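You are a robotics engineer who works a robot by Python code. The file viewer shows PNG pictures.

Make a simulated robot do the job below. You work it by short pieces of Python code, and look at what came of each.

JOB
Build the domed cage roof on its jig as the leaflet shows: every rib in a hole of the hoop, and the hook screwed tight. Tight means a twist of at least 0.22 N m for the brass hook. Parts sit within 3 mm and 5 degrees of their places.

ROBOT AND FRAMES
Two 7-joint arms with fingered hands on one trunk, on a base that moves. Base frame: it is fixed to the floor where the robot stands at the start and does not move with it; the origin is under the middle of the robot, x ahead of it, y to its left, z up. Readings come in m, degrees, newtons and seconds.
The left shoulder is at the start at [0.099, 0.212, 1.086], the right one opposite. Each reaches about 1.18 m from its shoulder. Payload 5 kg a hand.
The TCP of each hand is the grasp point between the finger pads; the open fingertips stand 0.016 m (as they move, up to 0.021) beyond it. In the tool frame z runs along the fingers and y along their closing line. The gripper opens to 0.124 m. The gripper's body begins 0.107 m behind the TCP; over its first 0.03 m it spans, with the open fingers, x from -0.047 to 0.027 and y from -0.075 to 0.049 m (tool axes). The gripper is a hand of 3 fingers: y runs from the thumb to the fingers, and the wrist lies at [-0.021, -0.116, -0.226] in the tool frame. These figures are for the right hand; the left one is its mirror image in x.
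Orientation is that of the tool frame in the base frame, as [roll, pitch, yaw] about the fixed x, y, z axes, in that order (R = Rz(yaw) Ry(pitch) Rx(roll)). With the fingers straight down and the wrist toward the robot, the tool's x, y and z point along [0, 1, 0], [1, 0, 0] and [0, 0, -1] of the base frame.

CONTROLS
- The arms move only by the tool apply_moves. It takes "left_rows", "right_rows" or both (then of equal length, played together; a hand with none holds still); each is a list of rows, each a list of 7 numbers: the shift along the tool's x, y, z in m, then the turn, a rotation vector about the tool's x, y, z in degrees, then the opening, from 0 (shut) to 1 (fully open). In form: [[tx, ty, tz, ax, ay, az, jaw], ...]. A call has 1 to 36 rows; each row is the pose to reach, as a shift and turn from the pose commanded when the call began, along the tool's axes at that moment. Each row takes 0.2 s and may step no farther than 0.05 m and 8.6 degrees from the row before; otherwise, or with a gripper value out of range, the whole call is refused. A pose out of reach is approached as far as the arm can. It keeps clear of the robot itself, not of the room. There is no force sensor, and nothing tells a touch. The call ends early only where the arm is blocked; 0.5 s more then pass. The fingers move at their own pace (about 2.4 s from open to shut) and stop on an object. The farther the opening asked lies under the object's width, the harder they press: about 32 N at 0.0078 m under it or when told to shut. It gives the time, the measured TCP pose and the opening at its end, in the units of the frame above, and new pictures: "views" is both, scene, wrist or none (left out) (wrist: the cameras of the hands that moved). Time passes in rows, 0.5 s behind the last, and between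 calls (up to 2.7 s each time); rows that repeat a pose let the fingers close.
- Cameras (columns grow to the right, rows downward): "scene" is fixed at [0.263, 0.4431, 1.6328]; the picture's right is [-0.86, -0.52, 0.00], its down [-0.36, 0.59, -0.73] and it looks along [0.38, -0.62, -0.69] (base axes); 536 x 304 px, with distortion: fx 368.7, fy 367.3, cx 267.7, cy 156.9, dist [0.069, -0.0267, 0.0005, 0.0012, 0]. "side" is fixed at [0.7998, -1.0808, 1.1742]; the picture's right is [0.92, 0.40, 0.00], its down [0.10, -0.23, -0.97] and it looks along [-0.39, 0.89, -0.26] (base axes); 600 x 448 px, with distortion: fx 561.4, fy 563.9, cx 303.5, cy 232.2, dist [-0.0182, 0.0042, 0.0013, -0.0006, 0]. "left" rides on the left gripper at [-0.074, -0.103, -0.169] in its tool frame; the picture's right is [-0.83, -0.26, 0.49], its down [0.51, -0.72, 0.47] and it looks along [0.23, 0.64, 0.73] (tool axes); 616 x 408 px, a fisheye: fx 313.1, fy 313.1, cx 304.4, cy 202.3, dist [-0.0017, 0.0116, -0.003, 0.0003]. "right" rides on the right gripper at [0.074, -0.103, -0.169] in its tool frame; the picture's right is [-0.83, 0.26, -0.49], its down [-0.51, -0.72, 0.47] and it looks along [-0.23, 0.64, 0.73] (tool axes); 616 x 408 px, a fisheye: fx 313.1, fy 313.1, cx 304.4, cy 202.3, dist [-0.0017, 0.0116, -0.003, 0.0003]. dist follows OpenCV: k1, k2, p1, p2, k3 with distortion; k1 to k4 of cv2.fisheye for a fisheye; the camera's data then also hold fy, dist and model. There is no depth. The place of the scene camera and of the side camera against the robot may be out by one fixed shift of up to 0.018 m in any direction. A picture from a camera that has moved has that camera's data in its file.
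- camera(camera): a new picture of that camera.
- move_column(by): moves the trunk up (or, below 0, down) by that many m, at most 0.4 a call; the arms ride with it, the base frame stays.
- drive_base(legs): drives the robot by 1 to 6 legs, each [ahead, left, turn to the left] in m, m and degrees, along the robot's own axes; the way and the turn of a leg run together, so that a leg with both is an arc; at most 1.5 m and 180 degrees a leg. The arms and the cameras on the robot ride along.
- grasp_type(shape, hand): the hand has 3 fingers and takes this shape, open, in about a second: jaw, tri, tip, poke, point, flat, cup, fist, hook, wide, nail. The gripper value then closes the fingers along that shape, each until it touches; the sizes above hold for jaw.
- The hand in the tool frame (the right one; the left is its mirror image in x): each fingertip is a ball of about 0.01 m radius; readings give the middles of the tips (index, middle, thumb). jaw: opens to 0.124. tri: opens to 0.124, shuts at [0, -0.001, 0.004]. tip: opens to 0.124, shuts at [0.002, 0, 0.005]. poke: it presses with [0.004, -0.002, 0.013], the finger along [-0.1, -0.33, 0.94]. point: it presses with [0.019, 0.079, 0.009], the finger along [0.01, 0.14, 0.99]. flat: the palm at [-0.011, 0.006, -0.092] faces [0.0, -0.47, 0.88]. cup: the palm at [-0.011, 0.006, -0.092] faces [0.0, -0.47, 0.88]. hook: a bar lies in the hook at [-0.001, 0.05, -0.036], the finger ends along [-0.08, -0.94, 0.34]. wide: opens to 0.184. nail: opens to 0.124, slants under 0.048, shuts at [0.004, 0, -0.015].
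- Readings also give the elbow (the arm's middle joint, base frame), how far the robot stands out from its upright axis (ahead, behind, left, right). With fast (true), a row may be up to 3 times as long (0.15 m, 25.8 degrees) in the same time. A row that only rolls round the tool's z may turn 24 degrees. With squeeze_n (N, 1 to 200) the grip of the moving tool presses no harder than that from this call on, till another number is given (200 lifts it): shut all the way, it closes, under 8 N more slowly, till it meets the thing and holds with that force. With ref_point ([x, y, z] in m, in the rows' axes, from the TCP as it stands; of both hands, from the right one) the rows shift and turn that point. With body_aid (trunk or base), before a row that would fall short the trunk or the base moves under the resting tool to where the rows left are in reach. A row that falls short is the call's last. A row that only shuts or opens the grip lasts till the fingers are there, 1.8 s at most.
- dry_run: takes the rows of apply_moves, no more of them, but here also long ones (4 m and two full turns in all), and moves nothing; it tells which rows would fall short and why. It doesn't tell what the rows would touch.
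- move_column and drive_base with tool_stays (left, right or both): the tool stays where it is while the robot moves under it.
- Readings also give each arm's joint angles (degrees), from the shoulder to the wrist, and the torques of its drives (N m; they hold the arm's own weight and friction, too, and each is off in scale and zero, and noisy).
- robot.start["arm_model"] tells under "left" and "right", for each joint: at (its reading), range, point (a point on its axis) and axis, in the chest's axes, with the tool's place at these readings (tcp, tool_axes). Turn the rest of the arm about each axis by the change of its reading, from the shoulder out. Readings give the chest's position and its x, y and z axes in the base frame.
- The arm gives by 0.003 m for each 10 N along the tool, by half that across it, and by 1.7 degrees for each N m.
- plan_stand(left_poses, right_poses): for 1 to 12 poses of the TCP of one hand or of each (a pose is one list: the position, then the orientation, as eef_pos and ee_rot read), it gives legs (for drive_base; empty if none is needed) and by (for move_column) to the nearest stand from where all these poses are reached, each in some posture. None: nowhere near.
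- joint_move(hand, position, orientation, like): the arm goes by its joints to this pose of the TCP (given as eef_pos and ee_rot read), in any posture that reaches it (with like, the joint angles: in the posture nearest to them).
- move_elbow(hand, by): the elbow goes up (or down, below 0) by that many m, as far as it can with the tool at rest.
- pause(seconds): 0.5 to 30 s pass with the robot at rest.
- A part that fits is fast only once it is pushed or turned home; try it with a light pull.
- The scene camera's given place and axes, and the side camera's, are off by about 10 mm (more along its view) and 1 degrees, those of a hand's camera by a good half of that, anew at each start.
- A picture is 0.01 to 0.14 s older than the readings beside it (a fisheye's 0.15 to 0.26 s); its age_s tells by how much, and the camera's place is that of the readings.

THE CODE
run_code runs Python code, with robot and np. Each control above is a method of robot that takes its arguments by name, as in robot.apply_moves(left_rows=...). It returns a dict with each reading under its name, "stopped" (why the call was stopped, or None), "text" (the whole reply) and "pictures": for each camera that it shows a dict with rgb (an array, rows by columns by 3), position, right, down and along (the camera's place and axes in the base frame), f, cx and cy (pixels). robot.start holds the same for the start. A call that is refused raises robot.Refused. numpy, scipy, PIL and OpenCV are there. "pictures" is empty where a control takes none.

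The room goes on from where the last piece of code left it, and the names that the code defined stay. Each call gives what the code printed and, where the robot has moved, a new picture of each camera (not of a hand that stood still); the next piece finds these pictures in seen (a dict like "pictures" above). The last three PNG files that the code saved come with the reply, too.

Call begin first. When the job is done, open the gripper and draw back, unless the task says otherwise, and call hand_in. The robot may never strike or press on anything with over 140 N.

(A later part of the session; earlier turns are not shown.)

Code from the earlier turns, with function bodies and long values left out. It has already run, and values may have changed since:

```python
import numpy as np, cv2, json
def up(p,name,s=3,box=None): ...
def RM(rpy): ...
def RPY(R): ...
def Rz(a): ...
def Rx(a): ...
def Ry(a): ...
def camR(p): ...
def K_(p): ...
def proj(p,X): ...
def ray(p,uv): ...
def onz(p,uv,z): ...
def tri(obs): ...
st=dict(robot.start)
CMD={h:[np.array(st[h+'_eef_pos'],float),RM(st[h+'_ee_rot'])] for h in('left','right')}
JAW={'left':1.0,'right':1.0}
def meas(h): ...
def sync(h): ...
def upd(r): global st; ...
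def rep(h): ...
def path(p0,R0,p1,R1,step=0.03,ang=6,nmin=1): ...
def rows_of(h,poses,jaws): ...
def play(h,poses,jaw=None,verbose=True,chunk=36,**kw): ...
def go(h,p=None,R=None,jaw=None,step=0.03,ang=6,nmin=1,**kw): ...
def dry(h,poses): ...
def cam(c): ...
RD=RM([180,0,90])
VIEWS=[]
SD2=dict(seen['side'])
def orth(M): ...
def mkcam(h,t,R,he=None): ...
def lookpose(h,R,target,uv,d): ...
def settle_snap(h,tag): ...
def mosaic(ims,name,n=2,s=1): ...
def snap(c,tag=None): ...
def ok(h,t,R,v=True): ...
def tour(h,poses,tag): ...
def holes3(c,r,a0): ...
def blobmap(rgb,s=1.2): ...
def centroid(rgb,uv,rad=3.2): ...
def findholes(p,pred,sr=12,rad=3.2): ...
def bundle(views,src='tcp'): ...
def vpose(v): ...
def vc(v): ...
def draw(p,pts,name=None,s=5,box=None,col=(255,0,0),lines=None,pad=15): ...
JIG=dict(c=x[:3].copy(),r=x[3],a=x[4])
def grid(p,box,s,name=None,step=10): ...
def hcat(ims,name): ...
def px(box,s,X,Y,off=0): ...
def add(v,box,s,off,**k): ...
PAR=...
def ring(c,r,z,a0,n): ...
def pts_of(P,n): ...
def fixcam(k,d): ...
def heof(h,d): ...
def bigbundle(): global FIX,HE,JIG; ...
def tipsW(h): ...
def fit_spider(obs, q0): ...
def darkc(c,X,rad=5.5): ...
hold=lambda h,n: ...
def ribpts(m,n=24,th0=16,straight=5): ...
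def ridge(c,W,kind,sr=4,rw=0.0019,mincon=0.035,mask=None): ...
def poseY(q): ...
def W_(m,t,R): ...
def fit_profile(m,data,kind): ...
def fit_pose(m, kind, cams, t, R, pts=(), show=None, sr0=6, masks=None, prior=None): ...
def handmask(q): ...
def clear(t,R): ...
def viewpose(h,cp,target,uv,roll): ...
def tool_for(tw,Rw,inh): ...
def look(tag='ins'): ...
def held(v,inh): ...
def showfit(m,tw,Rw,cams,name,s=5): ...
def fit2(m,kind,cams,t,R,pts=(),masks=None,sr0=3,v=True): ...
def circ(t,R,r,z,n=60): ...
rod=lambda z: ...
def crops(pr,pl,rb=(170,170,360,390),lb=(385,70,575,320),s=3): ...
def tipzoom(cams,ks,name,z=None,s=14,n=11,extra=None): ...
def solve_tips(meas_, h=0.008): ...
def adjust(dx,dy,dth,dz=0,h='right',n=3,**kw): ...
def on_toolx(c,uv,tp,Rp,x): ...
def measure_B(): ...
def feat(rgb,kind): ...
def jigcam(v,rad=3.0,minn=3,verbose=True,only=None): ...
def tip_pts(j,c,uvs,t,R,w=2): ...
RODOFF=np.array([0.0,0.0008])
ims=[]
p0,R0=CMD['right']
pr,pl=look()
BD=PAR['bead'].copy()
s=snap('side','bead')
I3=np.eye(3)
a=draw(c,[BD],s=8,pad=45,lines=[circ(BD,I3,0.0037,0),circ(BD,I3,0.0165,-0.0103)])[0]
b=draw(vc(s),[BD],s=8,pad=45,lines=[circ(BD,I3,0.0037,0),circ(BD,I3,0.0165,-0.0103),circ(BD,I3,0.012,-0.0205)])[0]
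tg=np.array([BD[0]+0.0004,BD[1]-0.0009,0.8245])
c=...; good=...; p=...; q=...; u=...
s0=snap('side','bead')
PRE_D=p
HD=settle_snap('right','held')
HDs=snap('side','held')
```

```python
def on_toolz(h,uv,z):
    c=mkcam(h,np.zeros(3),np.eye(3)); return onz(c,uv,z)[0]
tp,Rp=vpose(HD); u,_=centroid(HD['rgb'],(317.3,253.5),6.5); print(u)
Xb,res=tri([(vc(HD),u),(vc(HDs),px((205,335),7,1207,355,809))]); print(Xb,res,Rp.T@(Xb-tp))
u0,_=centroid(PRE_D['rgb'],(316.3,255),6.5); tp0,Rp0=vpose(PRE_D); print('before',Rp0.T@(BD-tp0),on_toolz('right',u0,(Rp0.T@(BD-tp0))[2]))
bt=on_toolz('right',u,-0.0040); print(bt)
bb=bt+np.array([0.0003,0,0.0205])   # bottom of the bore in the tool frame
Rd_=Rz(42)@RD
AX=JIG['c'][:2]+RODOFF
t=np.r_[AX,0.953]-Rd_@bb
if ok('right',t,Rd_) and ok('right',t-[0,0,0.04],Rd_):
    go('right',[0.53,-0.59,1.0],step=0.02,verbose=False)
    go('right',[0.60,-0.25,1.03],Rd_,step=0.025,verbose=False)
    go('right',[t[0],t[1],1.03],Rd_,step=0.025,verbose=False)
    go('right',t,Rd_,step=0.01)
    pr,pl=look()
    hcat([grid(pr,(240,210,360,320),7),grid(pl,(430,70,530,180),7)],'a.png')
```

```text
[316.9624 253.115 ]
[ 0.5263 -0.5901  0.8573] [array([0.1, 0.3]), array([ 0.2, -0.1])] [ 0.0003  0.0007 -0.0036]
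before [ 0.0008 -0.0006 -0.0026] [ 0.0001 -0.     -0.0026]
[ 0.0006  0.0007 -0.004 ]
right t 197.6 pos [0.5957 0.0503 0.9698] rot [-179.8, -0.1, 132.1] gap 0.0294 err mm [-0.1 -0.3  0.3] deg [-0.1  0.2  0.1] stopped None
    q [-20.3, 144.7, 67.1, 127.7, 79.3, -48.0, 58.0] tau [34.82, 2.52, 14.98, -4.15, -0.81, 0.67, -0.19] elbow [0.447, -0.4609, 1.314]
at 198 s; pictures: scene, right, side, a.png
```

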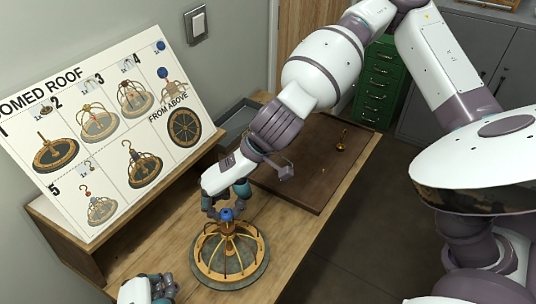

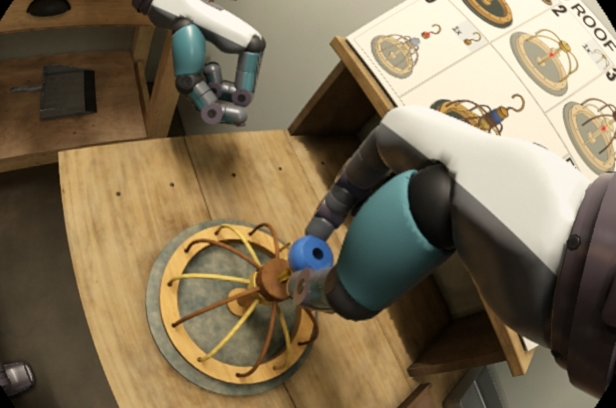

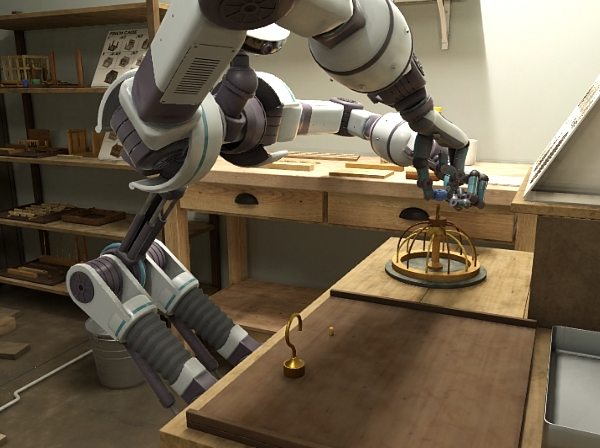

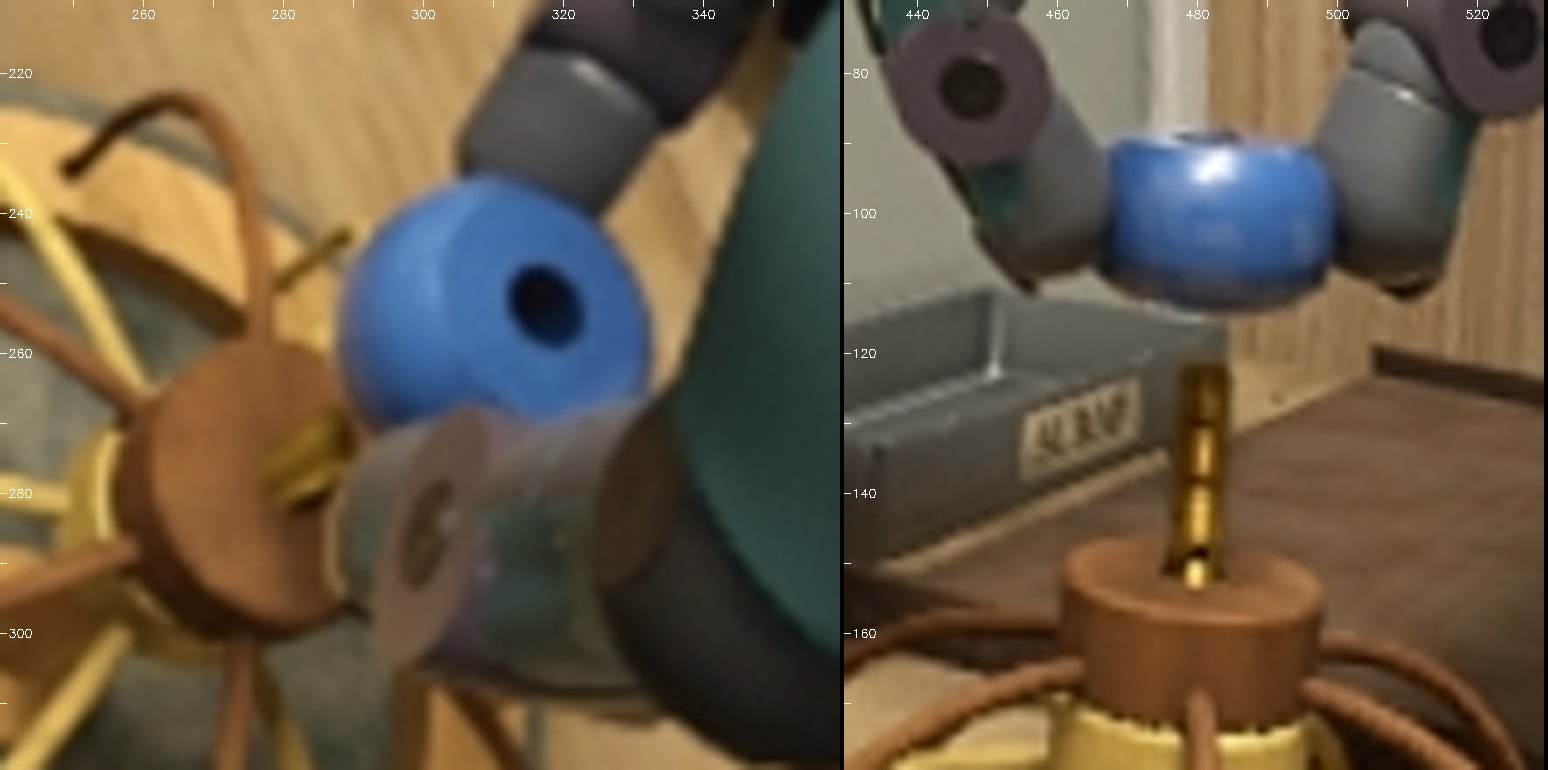

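```python
def camavg(v):
    v.pop('pose',None); t,R=vpose(v); v['pose']=((t*2+v['cmd'][0])/3,R); return vc(v)
cr=camavg(pr); LPOSE=[v for v in VIEWS if v['cam']=='left' and v['tag']=='ins' and 'pose' in v][0]['pose']; pl['pose']=LPOSE; cl=vc(pl)
u,_=centroid(pr['rgb'],(317.3,253),6.5)
Xb,res=tri([(cr,u),(cl,px((430,70),7,1207,137,844))]); print('bead top',Xb,res,(Xb[:2]-AX)*1000)
def rodc(z,r=0.0032): return circ(np.r_[AX,0],I3,r,z)
a=draw(cr,[Xb,np.r_[AX,0.9165],np.r_[AX,Xb[2]]],s=10,box=(245,225,345,315),lines=[rodc(0.9165),rodc(0.9165,0.0168),rodc(0.93),rodc(0.9447)])[0]
b=draw(cl,[Xb,np.r_[AX,0.9165],np.r_[AX,Xb[2]]],s=10,box=(445,80,520,175),lines=[rodc(0.9165),rodc(0.9165,0.0168),rodc(0.93),rodc(0.9447)])[0]
hcat([a,b],'a.png')
```

```text
bead top [0.5965 0.0507 0.9729] [array([ 0.2, -0.2]), array([0.2, 0.2])] [ 0.7658 -0.9994]
at 198 s; pictures: a.png
```

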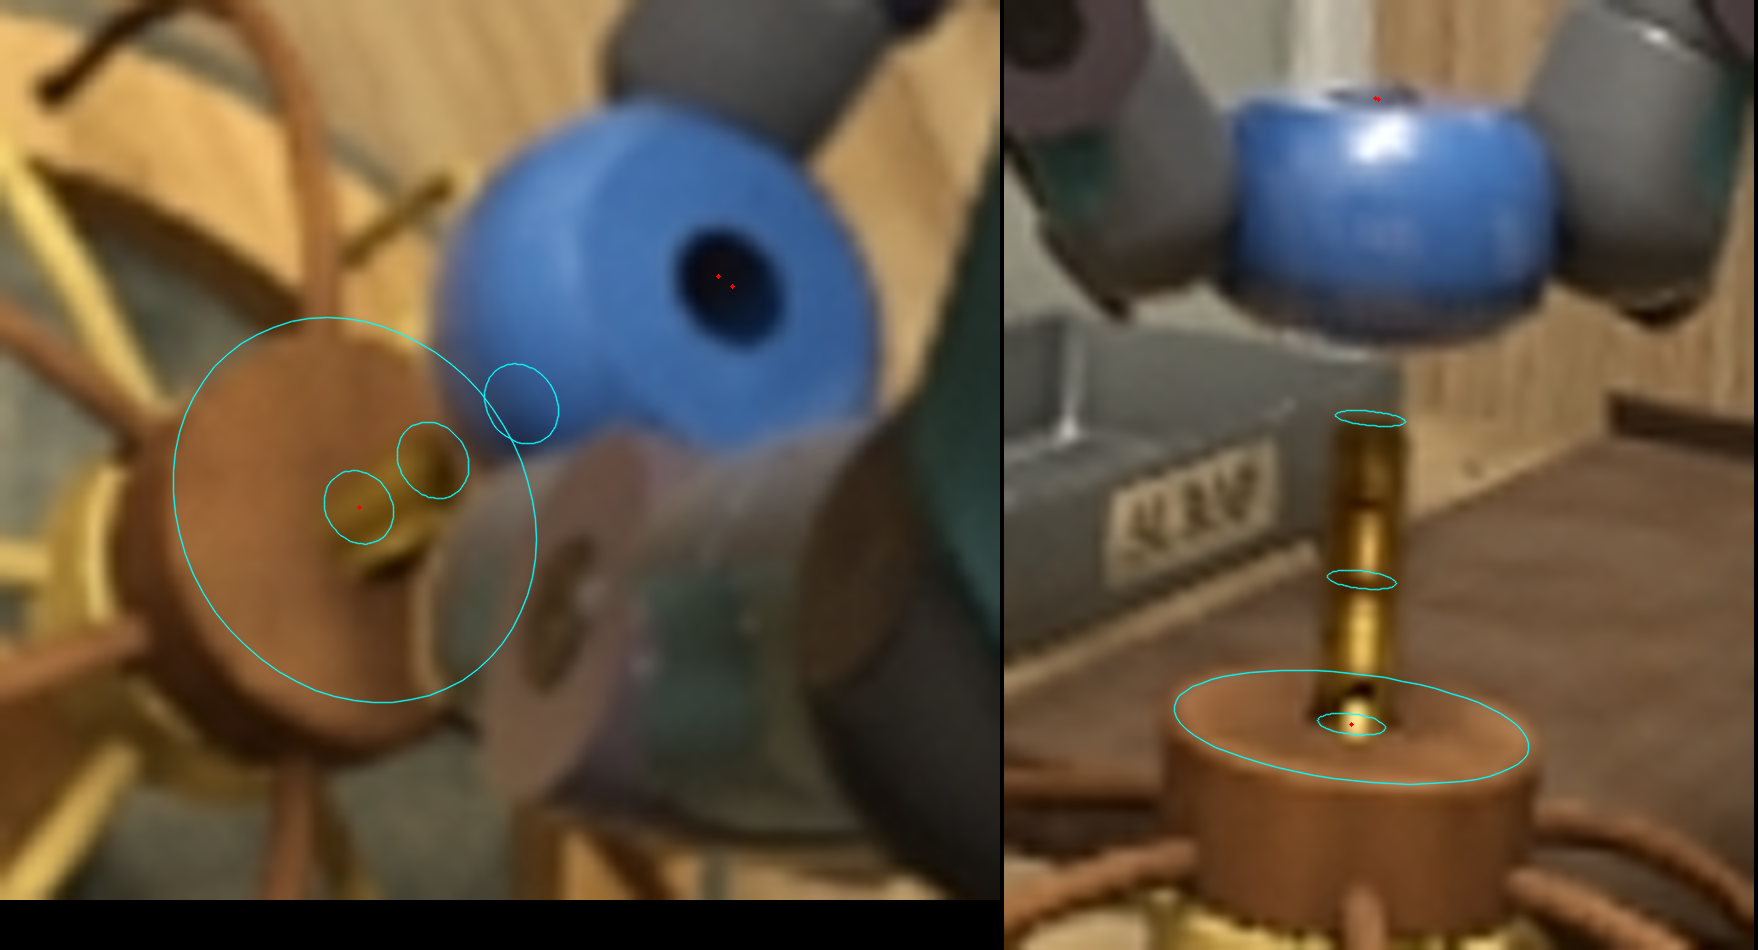

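```python
U0=u.copy()
adjust(0.2,-0.5,0,-5,n=3,verbose=False)
ims=[]
for dz in(-5,-4,-6):
    adjust(0,0,0,dz,n=5)
    pr,pl=look(); u,_=centroid(pr['rgb'],U0,6.5); print('bore shift px',None if u is None else u-U0)
    ims.append(np.vstack([grid(pl,(440,80,530,170),6),grid(pr,(265,215,355,305),6)]))
    if u is None or np.linalg.norm(u-U0)>1.5: break
hcat(ims,'a.png')
```

```text
right t 200.2 pos [0.5973 0.051  0.9604] rot [-179.8, -0.1, 132.1] gap 0.0294 err mm [1.3 0.9 0.9] deg [-0.1  0.2  0.1] stopped None
    q [-24.6, 143.9, 69.8, 127.9, 76.6, -50.5, 58.2] tau [37.49, 2.15, 14.72, -4.32, -0.97, 0.6, -0.1] elbow [0.4565, -0.4662, 1.2911]
bore shift px [-0.0474 -0.1601]
right t 201.9 pos [0.5975 0.0512 0.9559] rot [-179.8, -0.1, 132.1] gap 0.0294 err mm [1.5 1.1 0.4] deg [-0.1  0.2  0.1] stopped None
    q [-24.8, 143.9, 69.6, 128.1, 76.0, -50.3, 58.6] tau [36.09, 1.82, 15.04, -3.59, -0.75, 0.54, -0.01] elbow [0.4556, -0.4685, 1.2885]
bore shift px [-0.0372  0.1693]
right t 203.7 pos [0.5953 0.0498 0.9485] rot [-179.8, -0.1, 132.1] gap 0.0294 err mm [-0.7 -0.3 -1. ] deg [-0.1  0.2  0.1] stopped None
    q [-25.2, 144.0, 69.1, 128.3, 74.9, -50.0, 59.2] tau [35.5, 3.8, 15.47, -3.47, -0.82, 0.56, -0.19] elbow [0.4568, -0.4683, 1.2885]
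bore shift px [ 0.1663 -0.3736]
at 204 s; pictures: scene, right, side, a.png
```

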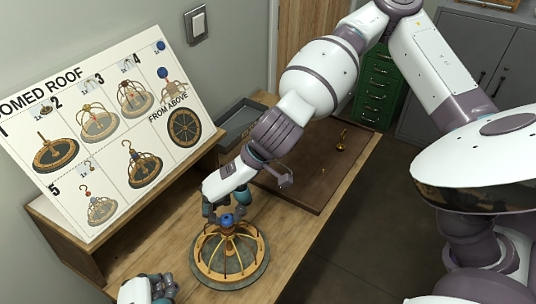

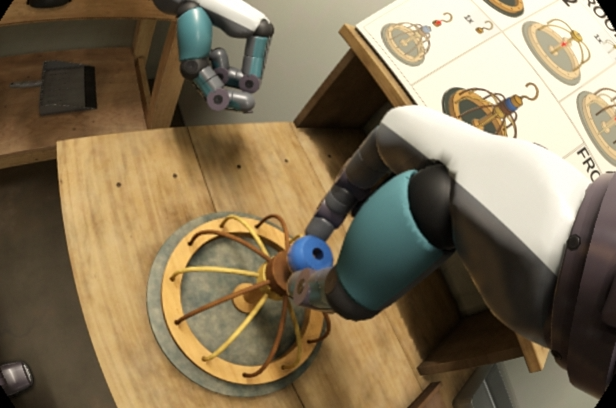

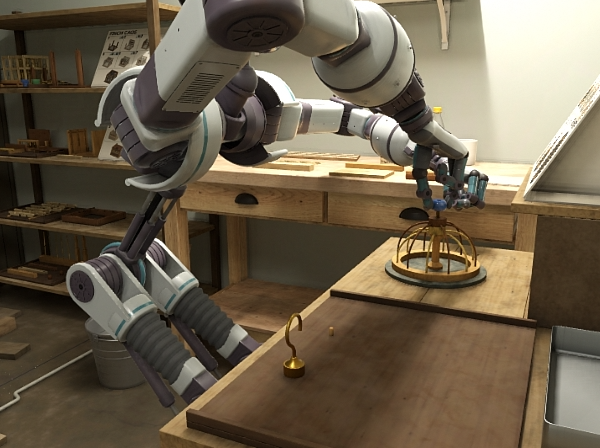

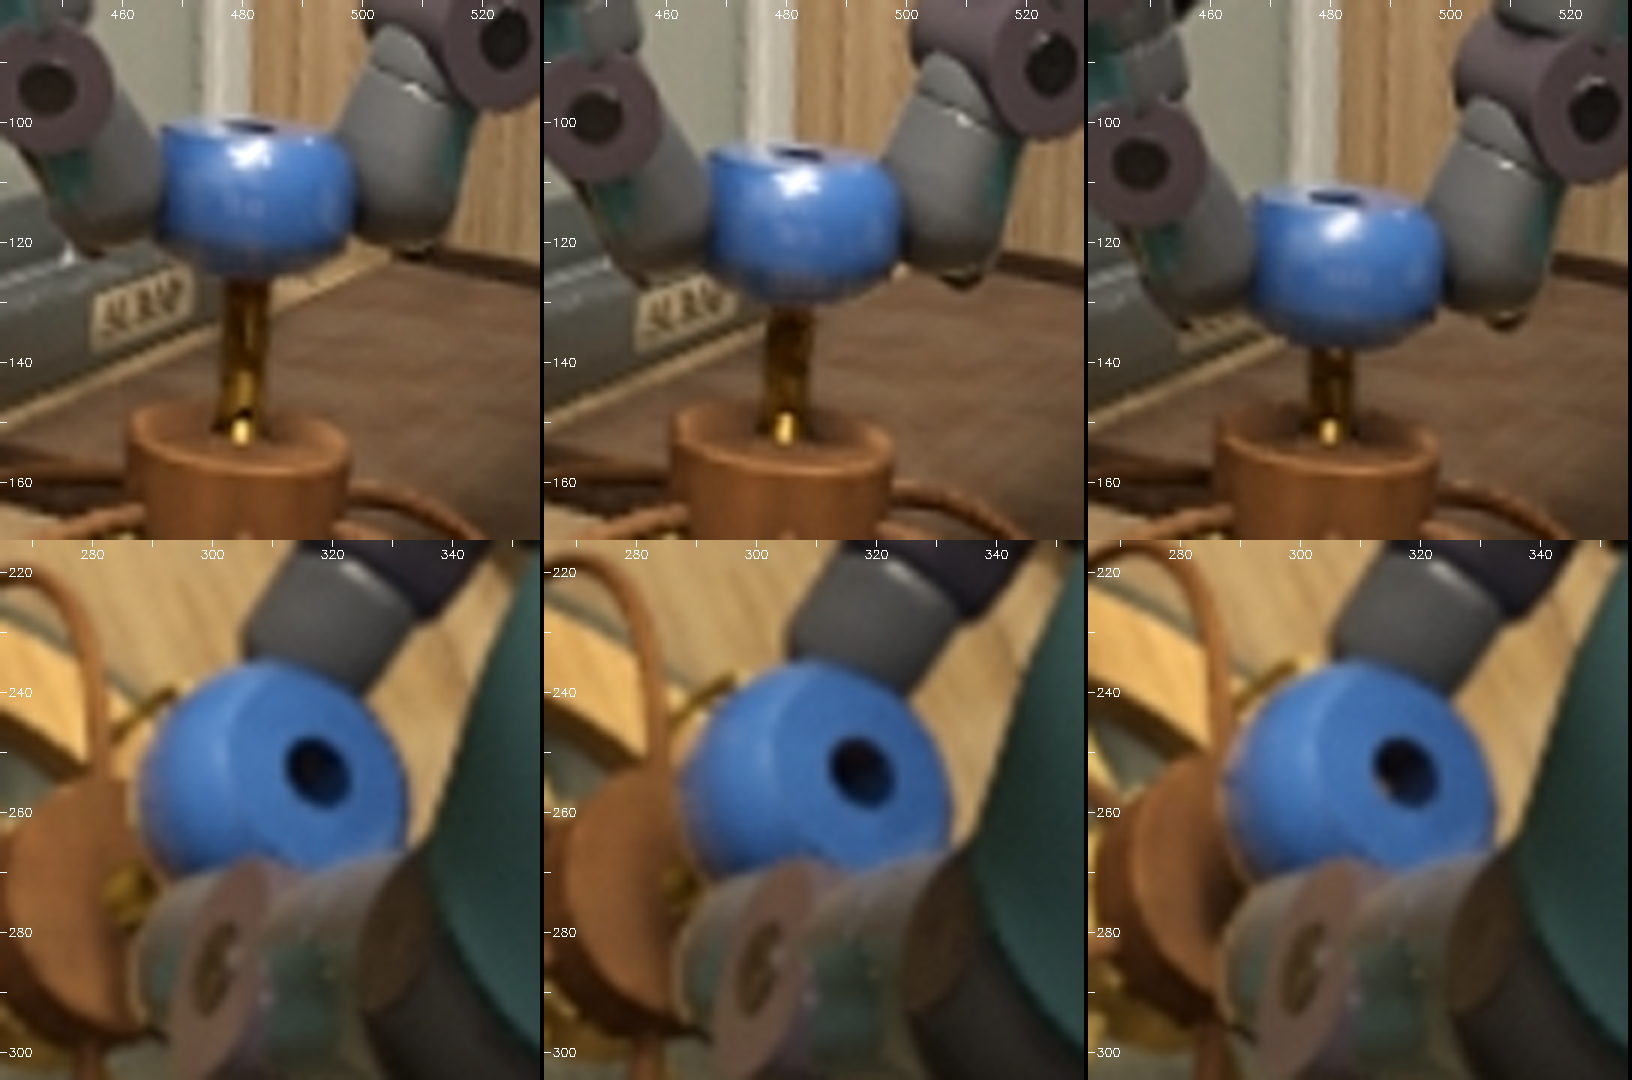

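```python
adjust(0,0,0,-16.5,n=10)
pr,pl=look(); ims=[grid(pl,(440,100,530,200),7)]
play('right',hold('right',2),jaw=0.0,squeeze_n=4,verbose=False)
play('right',hold('right',2),jaw=0.38,verbose=False)
go('right',CMD['right'][0]+[0,0,0.08],step=0.012)
pr,pl=look(); ims.append(grid(pl,(440,100,530,200),7)); hcat(ims,'a.png')
grid(pr,(130,190,330,408),5,'b.png'); STACK_L=pl; STACK_R=pr
```

```text
right t 206.5 pos [0.5962 0.0512 0.9335] rot [-179.8, -0.1, 132.1] gap 0.0294 err mm [0.2 1.1 0.5] deg [-0.1  0.2  0.1] stopped None
    q [-26.3, 144.3, 68.1, 128.6, 72.4, -49.5, 60.6] tau [37.01, 1.41, 14.89, -3.99, -1.03, 0.34, 0.04] elbow [0.4632, -0.4618, 1.2802]
right t 211.4 pos [0.5966 0.0514 1.0128] rot [-179.8, -0.1, 132.1] gap 0.0475 err mm [ 0.6  1.3 -0.2] deg [-0.1  0.2  0.1] stopped None
    q [-19.9, 143.4, 72.4, 126.0, 85.4, -52.1, 53.3] tau [34.52, 4.24, 14.75, -6.28, -0.83, 0.65, -0.04] elbow [0.4348, -0.4691, 1.3159]
at 212 s; pictures: scene, right, side, a.png, b.png
```

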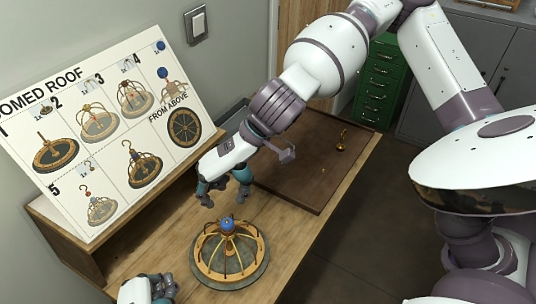

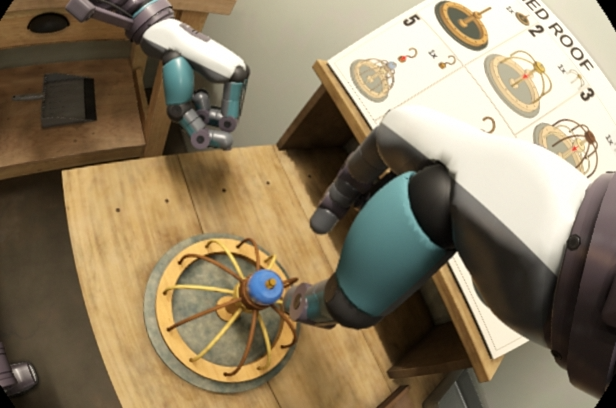

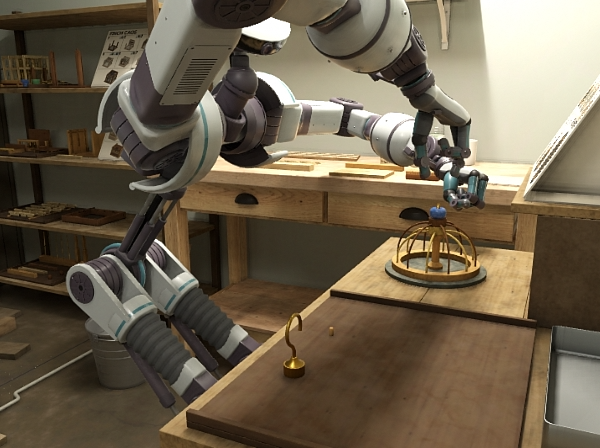

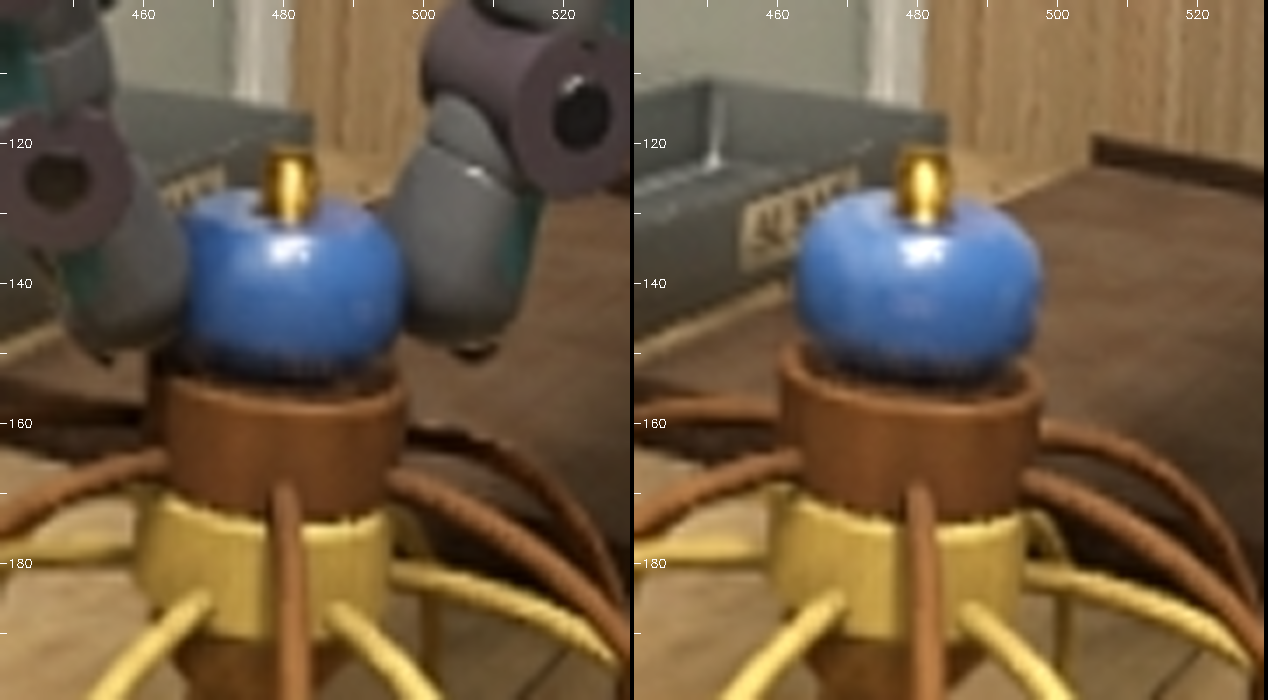

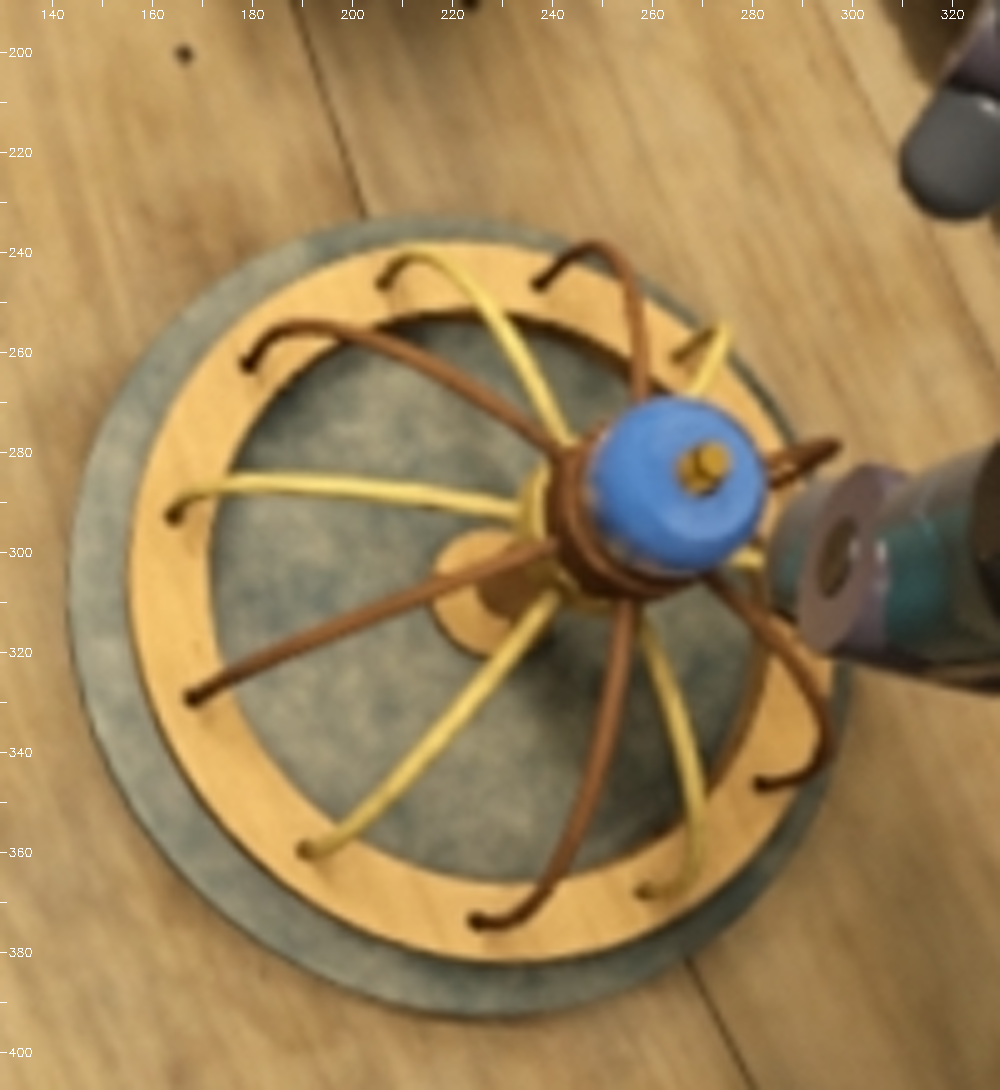

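```python
print([l for l in st['text'].split('\n') if 'allow' in l])
def sweep(h,t,a_list,R0=RD):
    ps=[(np.array(t,float),Rz(a)@R0) for a in a_list]
    d=robot.dry_run(**{h+'_rows':rows_of(h,ps,[JAW[h]]*len(ps))}); print(t,a_list,d['text'].split('\n')[0][:420])
t=[0.596,0.051,0.955]
sweep('right',t,[42,30,20,10,0,-10,-20])
sweep('right',t,[42,80,110,120,130,140,150,160,170,180])
sweep('right',[0.71,0.051,0.955],[42,100,130,100,50,20,0,-20,-40,-60])
sweep('right',[0.66,-0.21,0.955],[42,100,130,100,50,20,0,-20,-40,-60,-80,-100])
hv=[v for v in VIEWS if v['tag']=='bead'][0]
hcat([grid(hv,(105,150,195,255),7),grid(HD,(105,120,195,240),7),grid(SD2,(270,305,320,385),10)],'a.png')
```

```text
[]
[0.596, 0.051, 0.955] [42, 30, 20, 10, 0, -10, -20] right hand would fall short: row 4, 5, 6, 7 (row 4: joint 2 at its end (1 is at the shoulder); short by 0.002 m and 5.0 degrees; another posture of the arm reaches the last pose; with body_aid the robot looks for a place from which the rows are in reach)
[0.596, 0.051, 0.955] [42, 80, 110, 120, 130, 140, 150, 160, 170, 180] right hand would fall short: row 5, 6, 7, 8, 9, 10 (row 5: joint 2 at its end (1 is at the shoulder); short by 0.002 m and 7.0 degrees; another posture of the arm reaches the last pose; with body_aid the robot looks for a place from which the rows are in reach)
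[0.71, 0.051, 0.955] [42, 100, 130, 100, 50, 20, 0, -20, -40, -60] right hand would fall short: row 2, 3, 4, 7, 8, 9, 10 (row 2: joint 2 at its end (1 is at the shoulder); short by 0.001 m and 7.0 degrees; another posture of the arm reaches the last pose; with body_aid the robot looks for a place from which the rows are in reach)
[0.66, -0.21, 0.955] [42, 100, 130, 100, 50, 20, 0, -20, -40, -60, -80, -100] every row is in reach
at 212 s; pictures: scene, side, a.png
```

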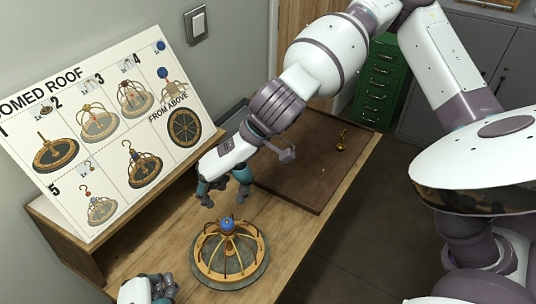

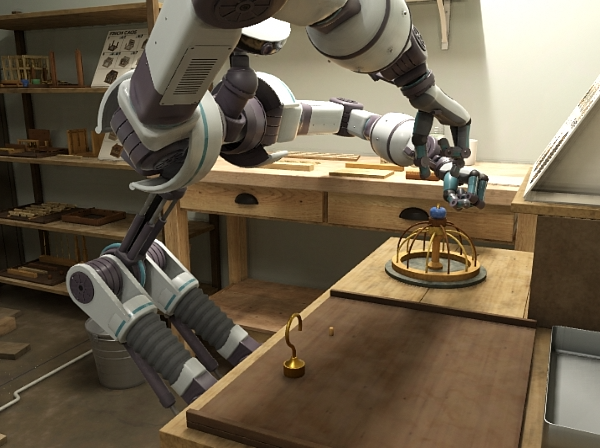

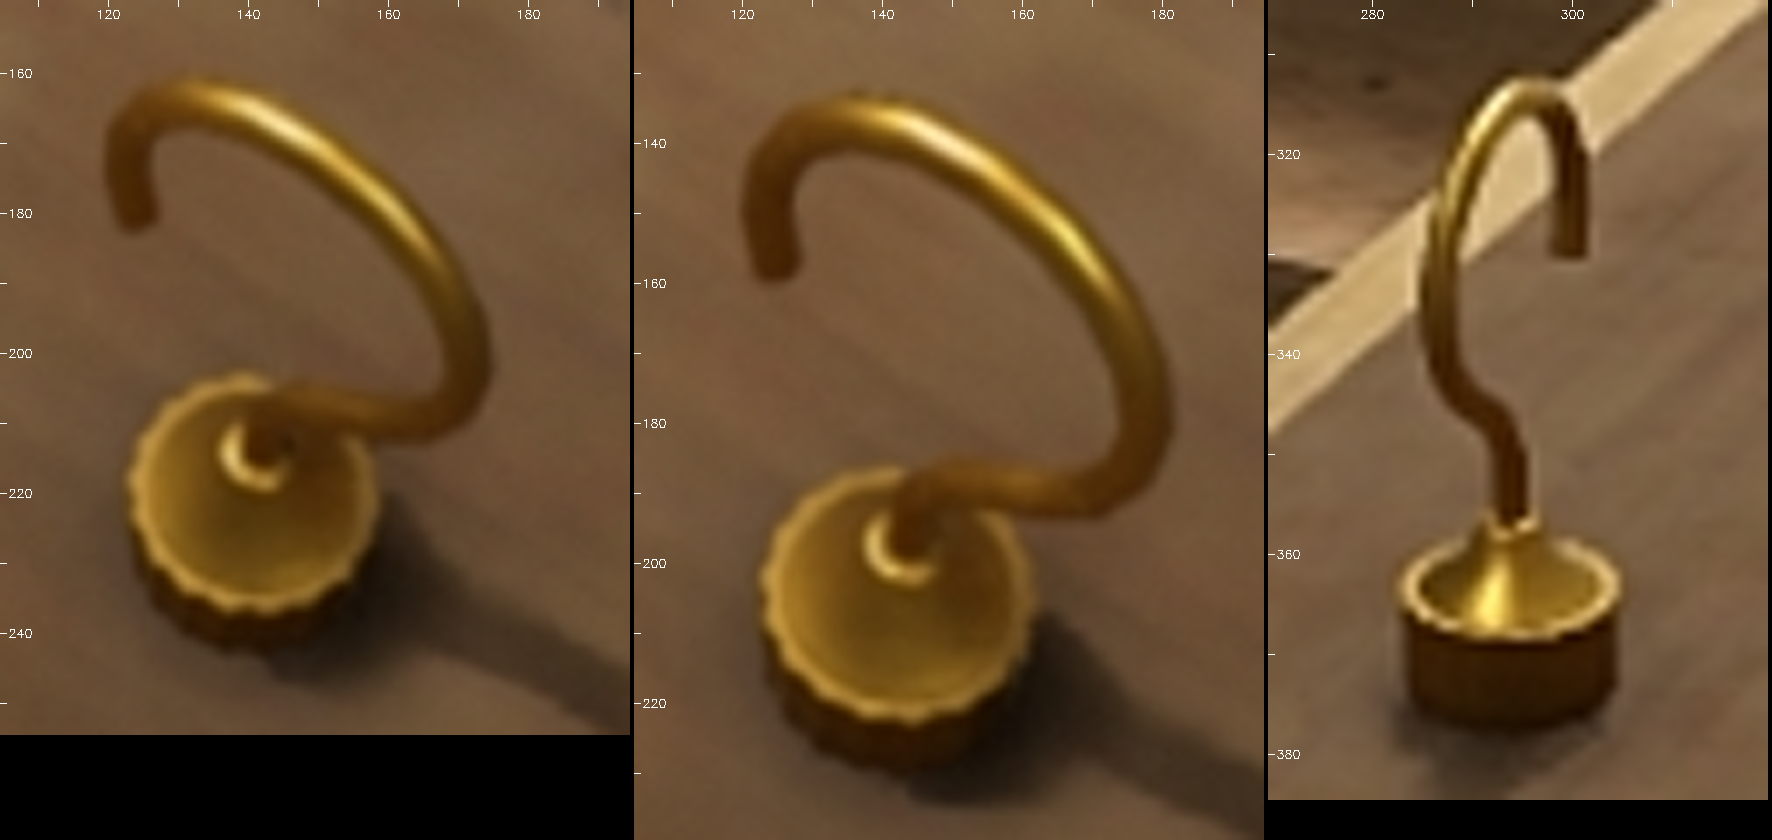

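```python
ch,cd,cs=vc(hv),vc(HD),vc(SD2)
end,res=tri([(ch,px((105,150),7,133,222)),(cd,px((105,120),7,773,270,634)),(cs,px((270,305),10,1570,254,1268))]); print('end',end,res)
rim,res=tri([(ch,px((105,150),7,252,494)),(cd,px((105,120),7,897,595,634)),(cs,px((270,305),10,1509,587,1268))]); print('rim',rim,res)
neck,res=tri([(ch,px((105,150),7,257,450)),(cd,px((105,120),7,903,545,634)),(cs,px((270,305),10,1510,522,1268))]); print('neck',neck,res)
phi=np.degrees(np.arctan2(end[1]-rim[1],end[0]-rim[0])); print('phi',phi,np.hypot(*(end-rim)[:2]))
def hooklines(b,R,rr=0.0235,zc=0.060,rn=0.0137,hn=0.0135):
    # b: middle of the nut's underside, x toward the free end
    a=np.radians(np.linspace(-5,250,40)); L=np.c_[rr*np.cos(a),0*a,zc+rr*np.sin(a)]
    L=np.r_[L,[[0,0,0.033],[0,0,0.021]]]
    return [L@R.T+b,circ(b,R,rn,0),circ(b,R,rn,hn)]
HK=np.r_[rim[:2],0.8085]
hcat([draw(c,[HK,HK+[0,0,0.085]],s=7,pad=28,lines=hooklines(HK,Rz(phi)))[0] for c in(ch,cd,cs)],'a.png')
for t in([0.562,-0.206,0.955],[0.64,-0.206,0.955]):
    sweep('right',t,[42,100,130,100,50,20,0,-20,-40,-60,-80,-100,-120])
```

```text
end [ 0.51   -0.4512  0.8618] [array([-0.7, -0.8]), array([ 0.7, -0.4]), array([-0.5,  0.4])]
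rim [ 0.5095 -0.4695  0.8222] [array([-0.6, -0.2]), array([ 0.6, -0.1]), array([-0.2,  0.1])]
neck [ 0.5098 -0.4691  0.8317] [array([-0.7,  0.2]), array([ 0.7, -0.1]), array([ 0., -0.])]
phi 88.2751082202328 0.018263380924404774
[0.562, -0.206, 0.955] [42, 100, 130, 100, 50, 20, 0, -20, -40, -60, -80, -100, -120] right hand would fall short: row 13 (row 13: joint 2, 7 at its end (1 is at the shoulder); short by 0.001 m and 19.0 degrees; another posture of the arm reaches the last pose; with body_aid the robot looks for a place from which the rows are in reach)
[0.64, -0.206, 0.955] [42, 100, 130, 100, 50, 20, 0, -20, -40, -60, -80, -100, -120] right hand would fall short: row 13 (row 13: joint 2, 7 at its end (1 is at the shoulder); short by 0.001 m and 12.0 degrees; another posture of the arm reaches the last pose; with body_aid the robot looks for a place from which the rows are in reach)
at 212 s; pictures: scene, side, a.png
```

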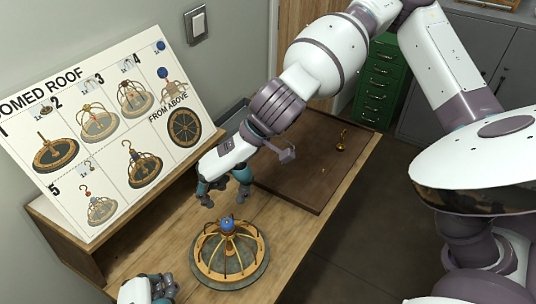

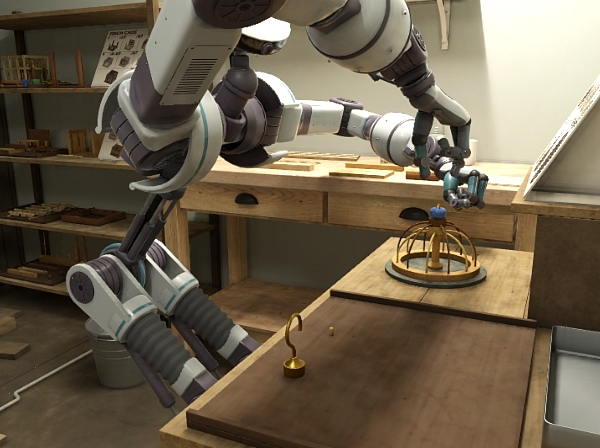

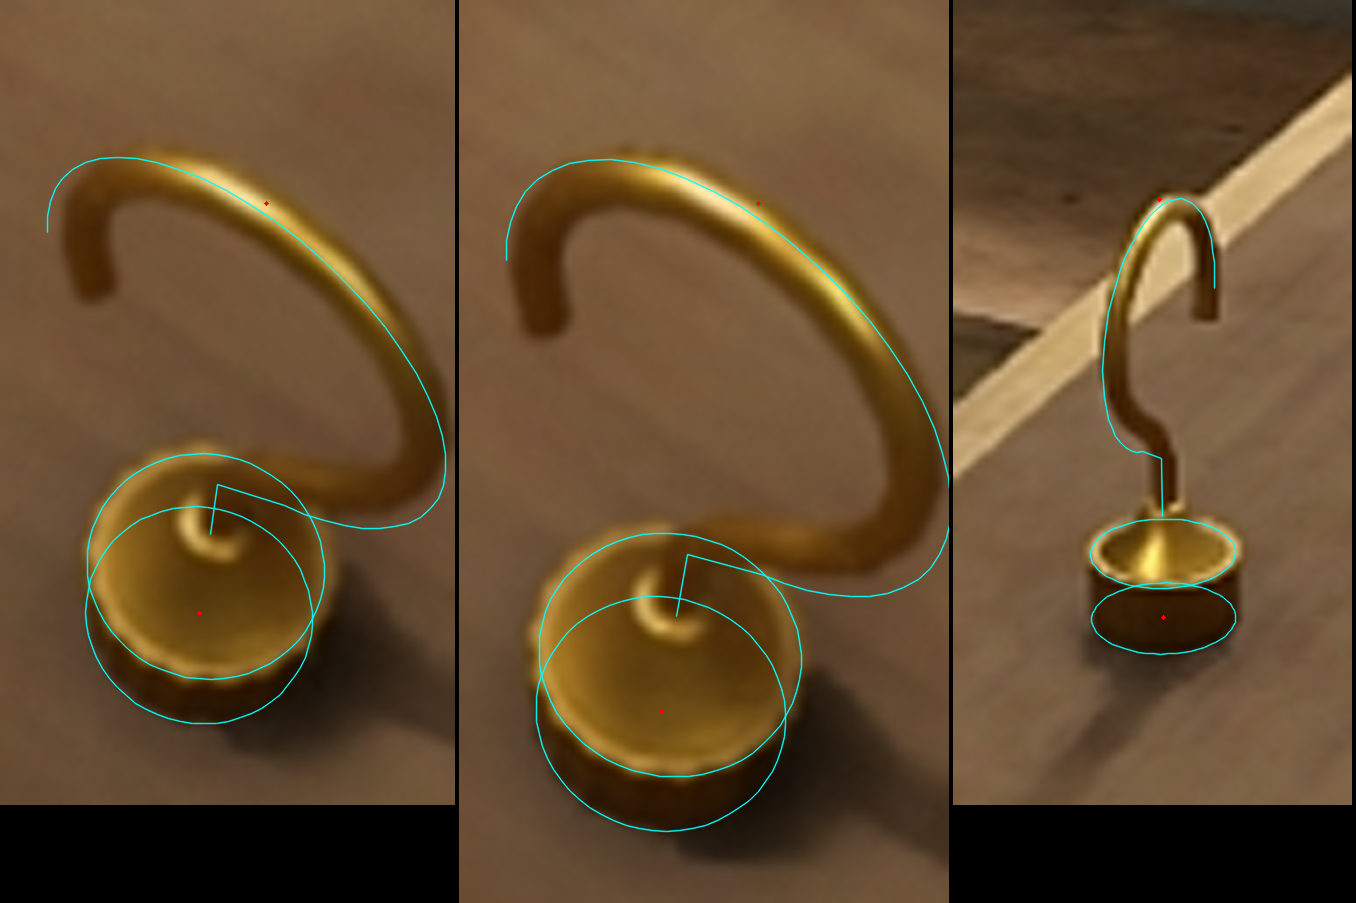

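```python
go('right',[0.596,0.05,1.05],step=0.02,verbose=False)
go('right',[0.60,-0.25,1.05],Rz(30)@RD,step=0.025,verbose=False)
go('right',[0.53,-0.47,1.0],Rz(-1.5)@RD,step=0.025)
for shp in('tri','jaw'):
    upd(robot.grasp_type(shape=shp,hand='right')); JAW['right']=1.0
    for j in(0.42,0.30,0.22,0.15):
        play('right',hold('right',2),jaw=j,squeeze_n=10,verbose=False); print(shp,j,st['right_finger_gap'],st['right_fingertips'])
s=snap('side'); grid(s,(200,130,370,300),6,'a.png')
```

```text
right t 218.4 pos [ 0.5299 -0.4705  1.0007] rot [179.9, 0.1, 88.5] gap 0.0475 err mm [-0.1 -0.5  0.7] deg [-0.1 -0.1  0. ] stopped None
    q [-9.2, 78.5, 69.3, 132.2, 79.4, -82.3, 33.0] tau [11.57, 22.7, 15.83, -1.27, -0.84, 0.75, -0.01] elbow [0.0621, -0.6889, 1.0477]
tri 0.42 0.0514 [[0.0122, 0.0351, 0.0049], [-0.0121, 0.0359, 0.0052], [-0.0007, -0.036, 0.0043]]
tri 0.3 0.0378 [[0.0123, 0.0281, 0.0054], [-0.0121, 0.0281, 0.005], [-0.0003, -0.0294, 0.0032]]
tri 0.22 0.0268 [[0.012, 0.0236, 0.0046], [-0.012, 0.0239, 0.0051], [0.0003, -0.0243, 0.0047]]
tri 0.15 0.0197 [[0.0117, 0.0189, 0.0055], [-0.012, 0.0188, 0.0053], [0.0002, -0.0191, 0.0031]]
jaw 0.42 0.0515 [[0.0086, 0.0341, 0.0051], [-0.0146, 0.0363, 0.0048], [-0.0005, -0.0368, 0.0029]]
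jaw 0.3 0.0356 [[0.0075, 0.0276, 0.0054], [-0.0165, 0.0272, 0.004], [-0.001, -0.0287, 0.0038]]
jaw 0.22 0.0269 [[0.0083, 0.0237, 0.0047], [-0.0152, 0.0229, 0.0051], [-0.0003, -0.0239, 0.0038]]
jaw 0.15 0.0188 [[0.0082, 0.0191, 0.0047], [-0.0165, 0.0192, 0.0048], [-0.0001, -0.0195, 0.0034]]
at 233 s; pictures: scene, right, side, a.png
```

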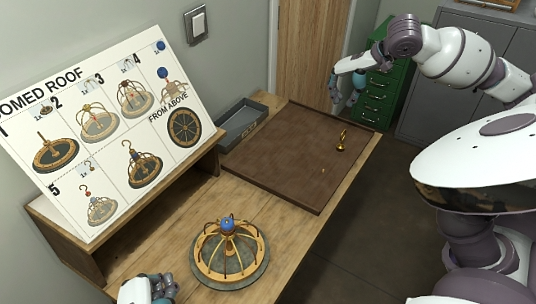

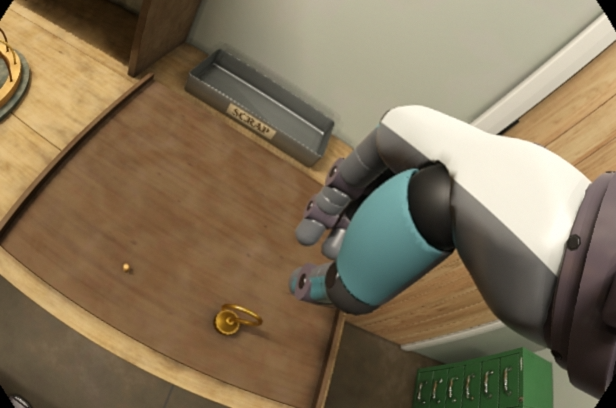

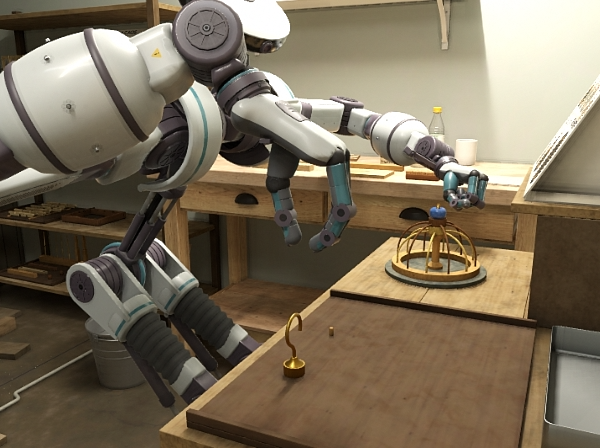

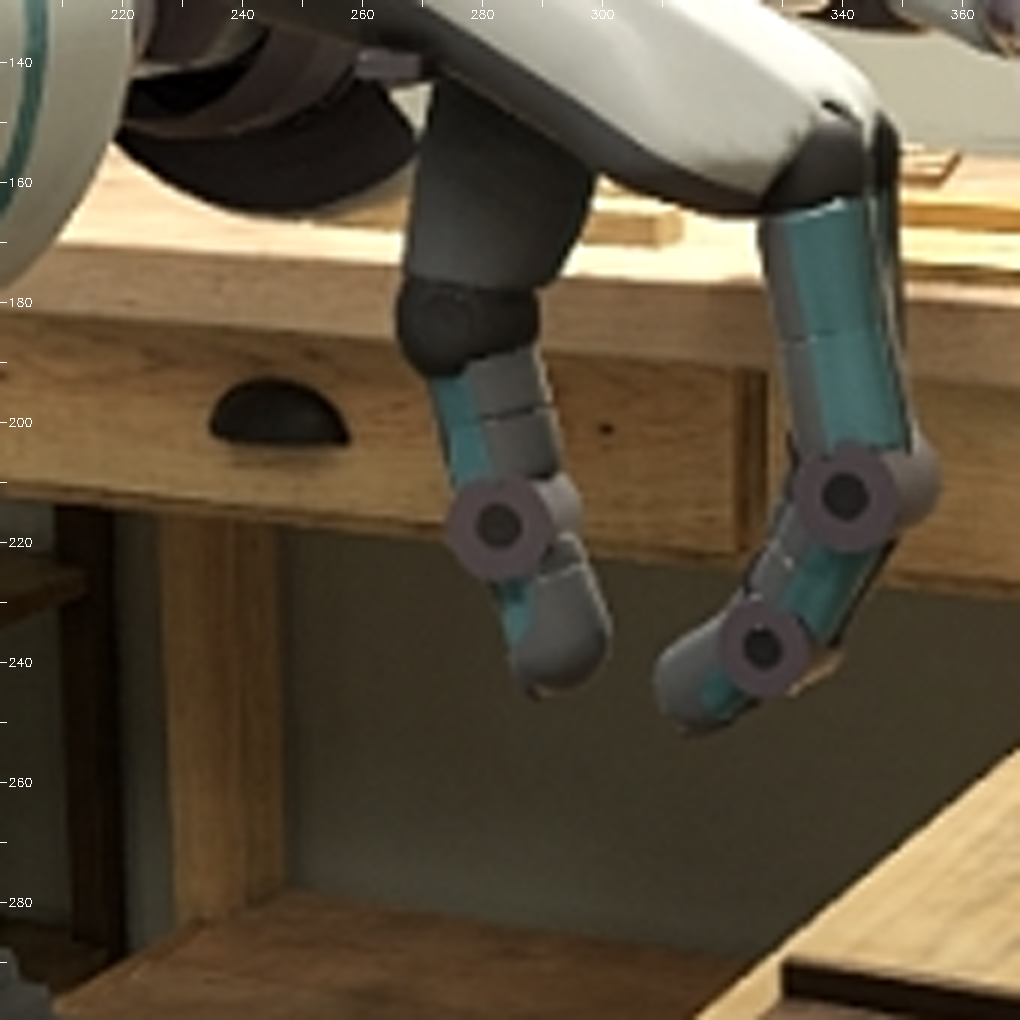

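```python
upd(robot.grasp_type(shape='tri',hand='right')); JAW['right']=1.0
play('right',hold('right',2),jaw=0.48,verbose=False)
def hooklines(b,R,rr=0.020,zc=0.0615,rn=0.0143,hn=0.0137):
    a=np.radians(np.linspace(-24,245,40)); L=np.c_[rr*np.cos(a),0*a,zc+rr*np.sin(a)]
    L=np.r_[L,[[0,0,0.036],[0,0,0.023]]]
    return [L@R.T+b,circ(b,R,rn,0),circ(b,R,rn,hn)]
HK=np.array([0.5097,-0.4696,0.8085]); phi=88.5
Rh=Rz(phi-90)@RD; NC=np.array([0,0.0014,0])
tg=np.r_[HK[:2],0.824]-Rh@NC
ims=[]
go('right',tg+[0,0,0.11],Rh,step=0.02,verbose=False)
for dz in(0.06,0.025):
    go('right',tg+[0,0,dz],Rh,step=0.008)
    p=settle_snap('right','hook'); s=snap('side','hook')
    ims+=[draw(c,[HK,HK+[0,0,0.085]],s=5,pad=32,lines=hooklines(HK,Rz(phi)))[0] for c in(camavg(p),vc(s))]
hcat(ims,'a.png')
```

```text
right t 239.5 pos [ 0.5081 -0.4692  0.8847] rot [180.0, 0.2, 88.5] gap 0.0589 err mm [-0.2  0.4  0.7] deg [-0.2  0.   0. ] stopped None
    q [-16.7, 70.5, 62.4, 137.3, 68.4, -72.8, 32.5] tau [6.96, 19.28, 15.15, 1.24, -0.44, 0.98, -0.23] elbow [0.0025, -0.6717, 1.0012]
right t 241.4 pos [ 0.5077 -0.4691  0.8489] rot [-179.9, 0.1, 88.5] gap 0.0589 err mm [-0.6  0.5 -0.1] deg [-0.1  0.1 -0. ] stopped None
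    q [-17.9, 69.5, 58.3, 137.2, 64.3, -69.1, 32.9] tau [7.55, 18.49, 14.5, 1.98, -0.71, 0.93, 0.11] elbow [-0.0032, -0.6716, 0.995]
at 242 s; pictures: scene, right, side, a.png
```

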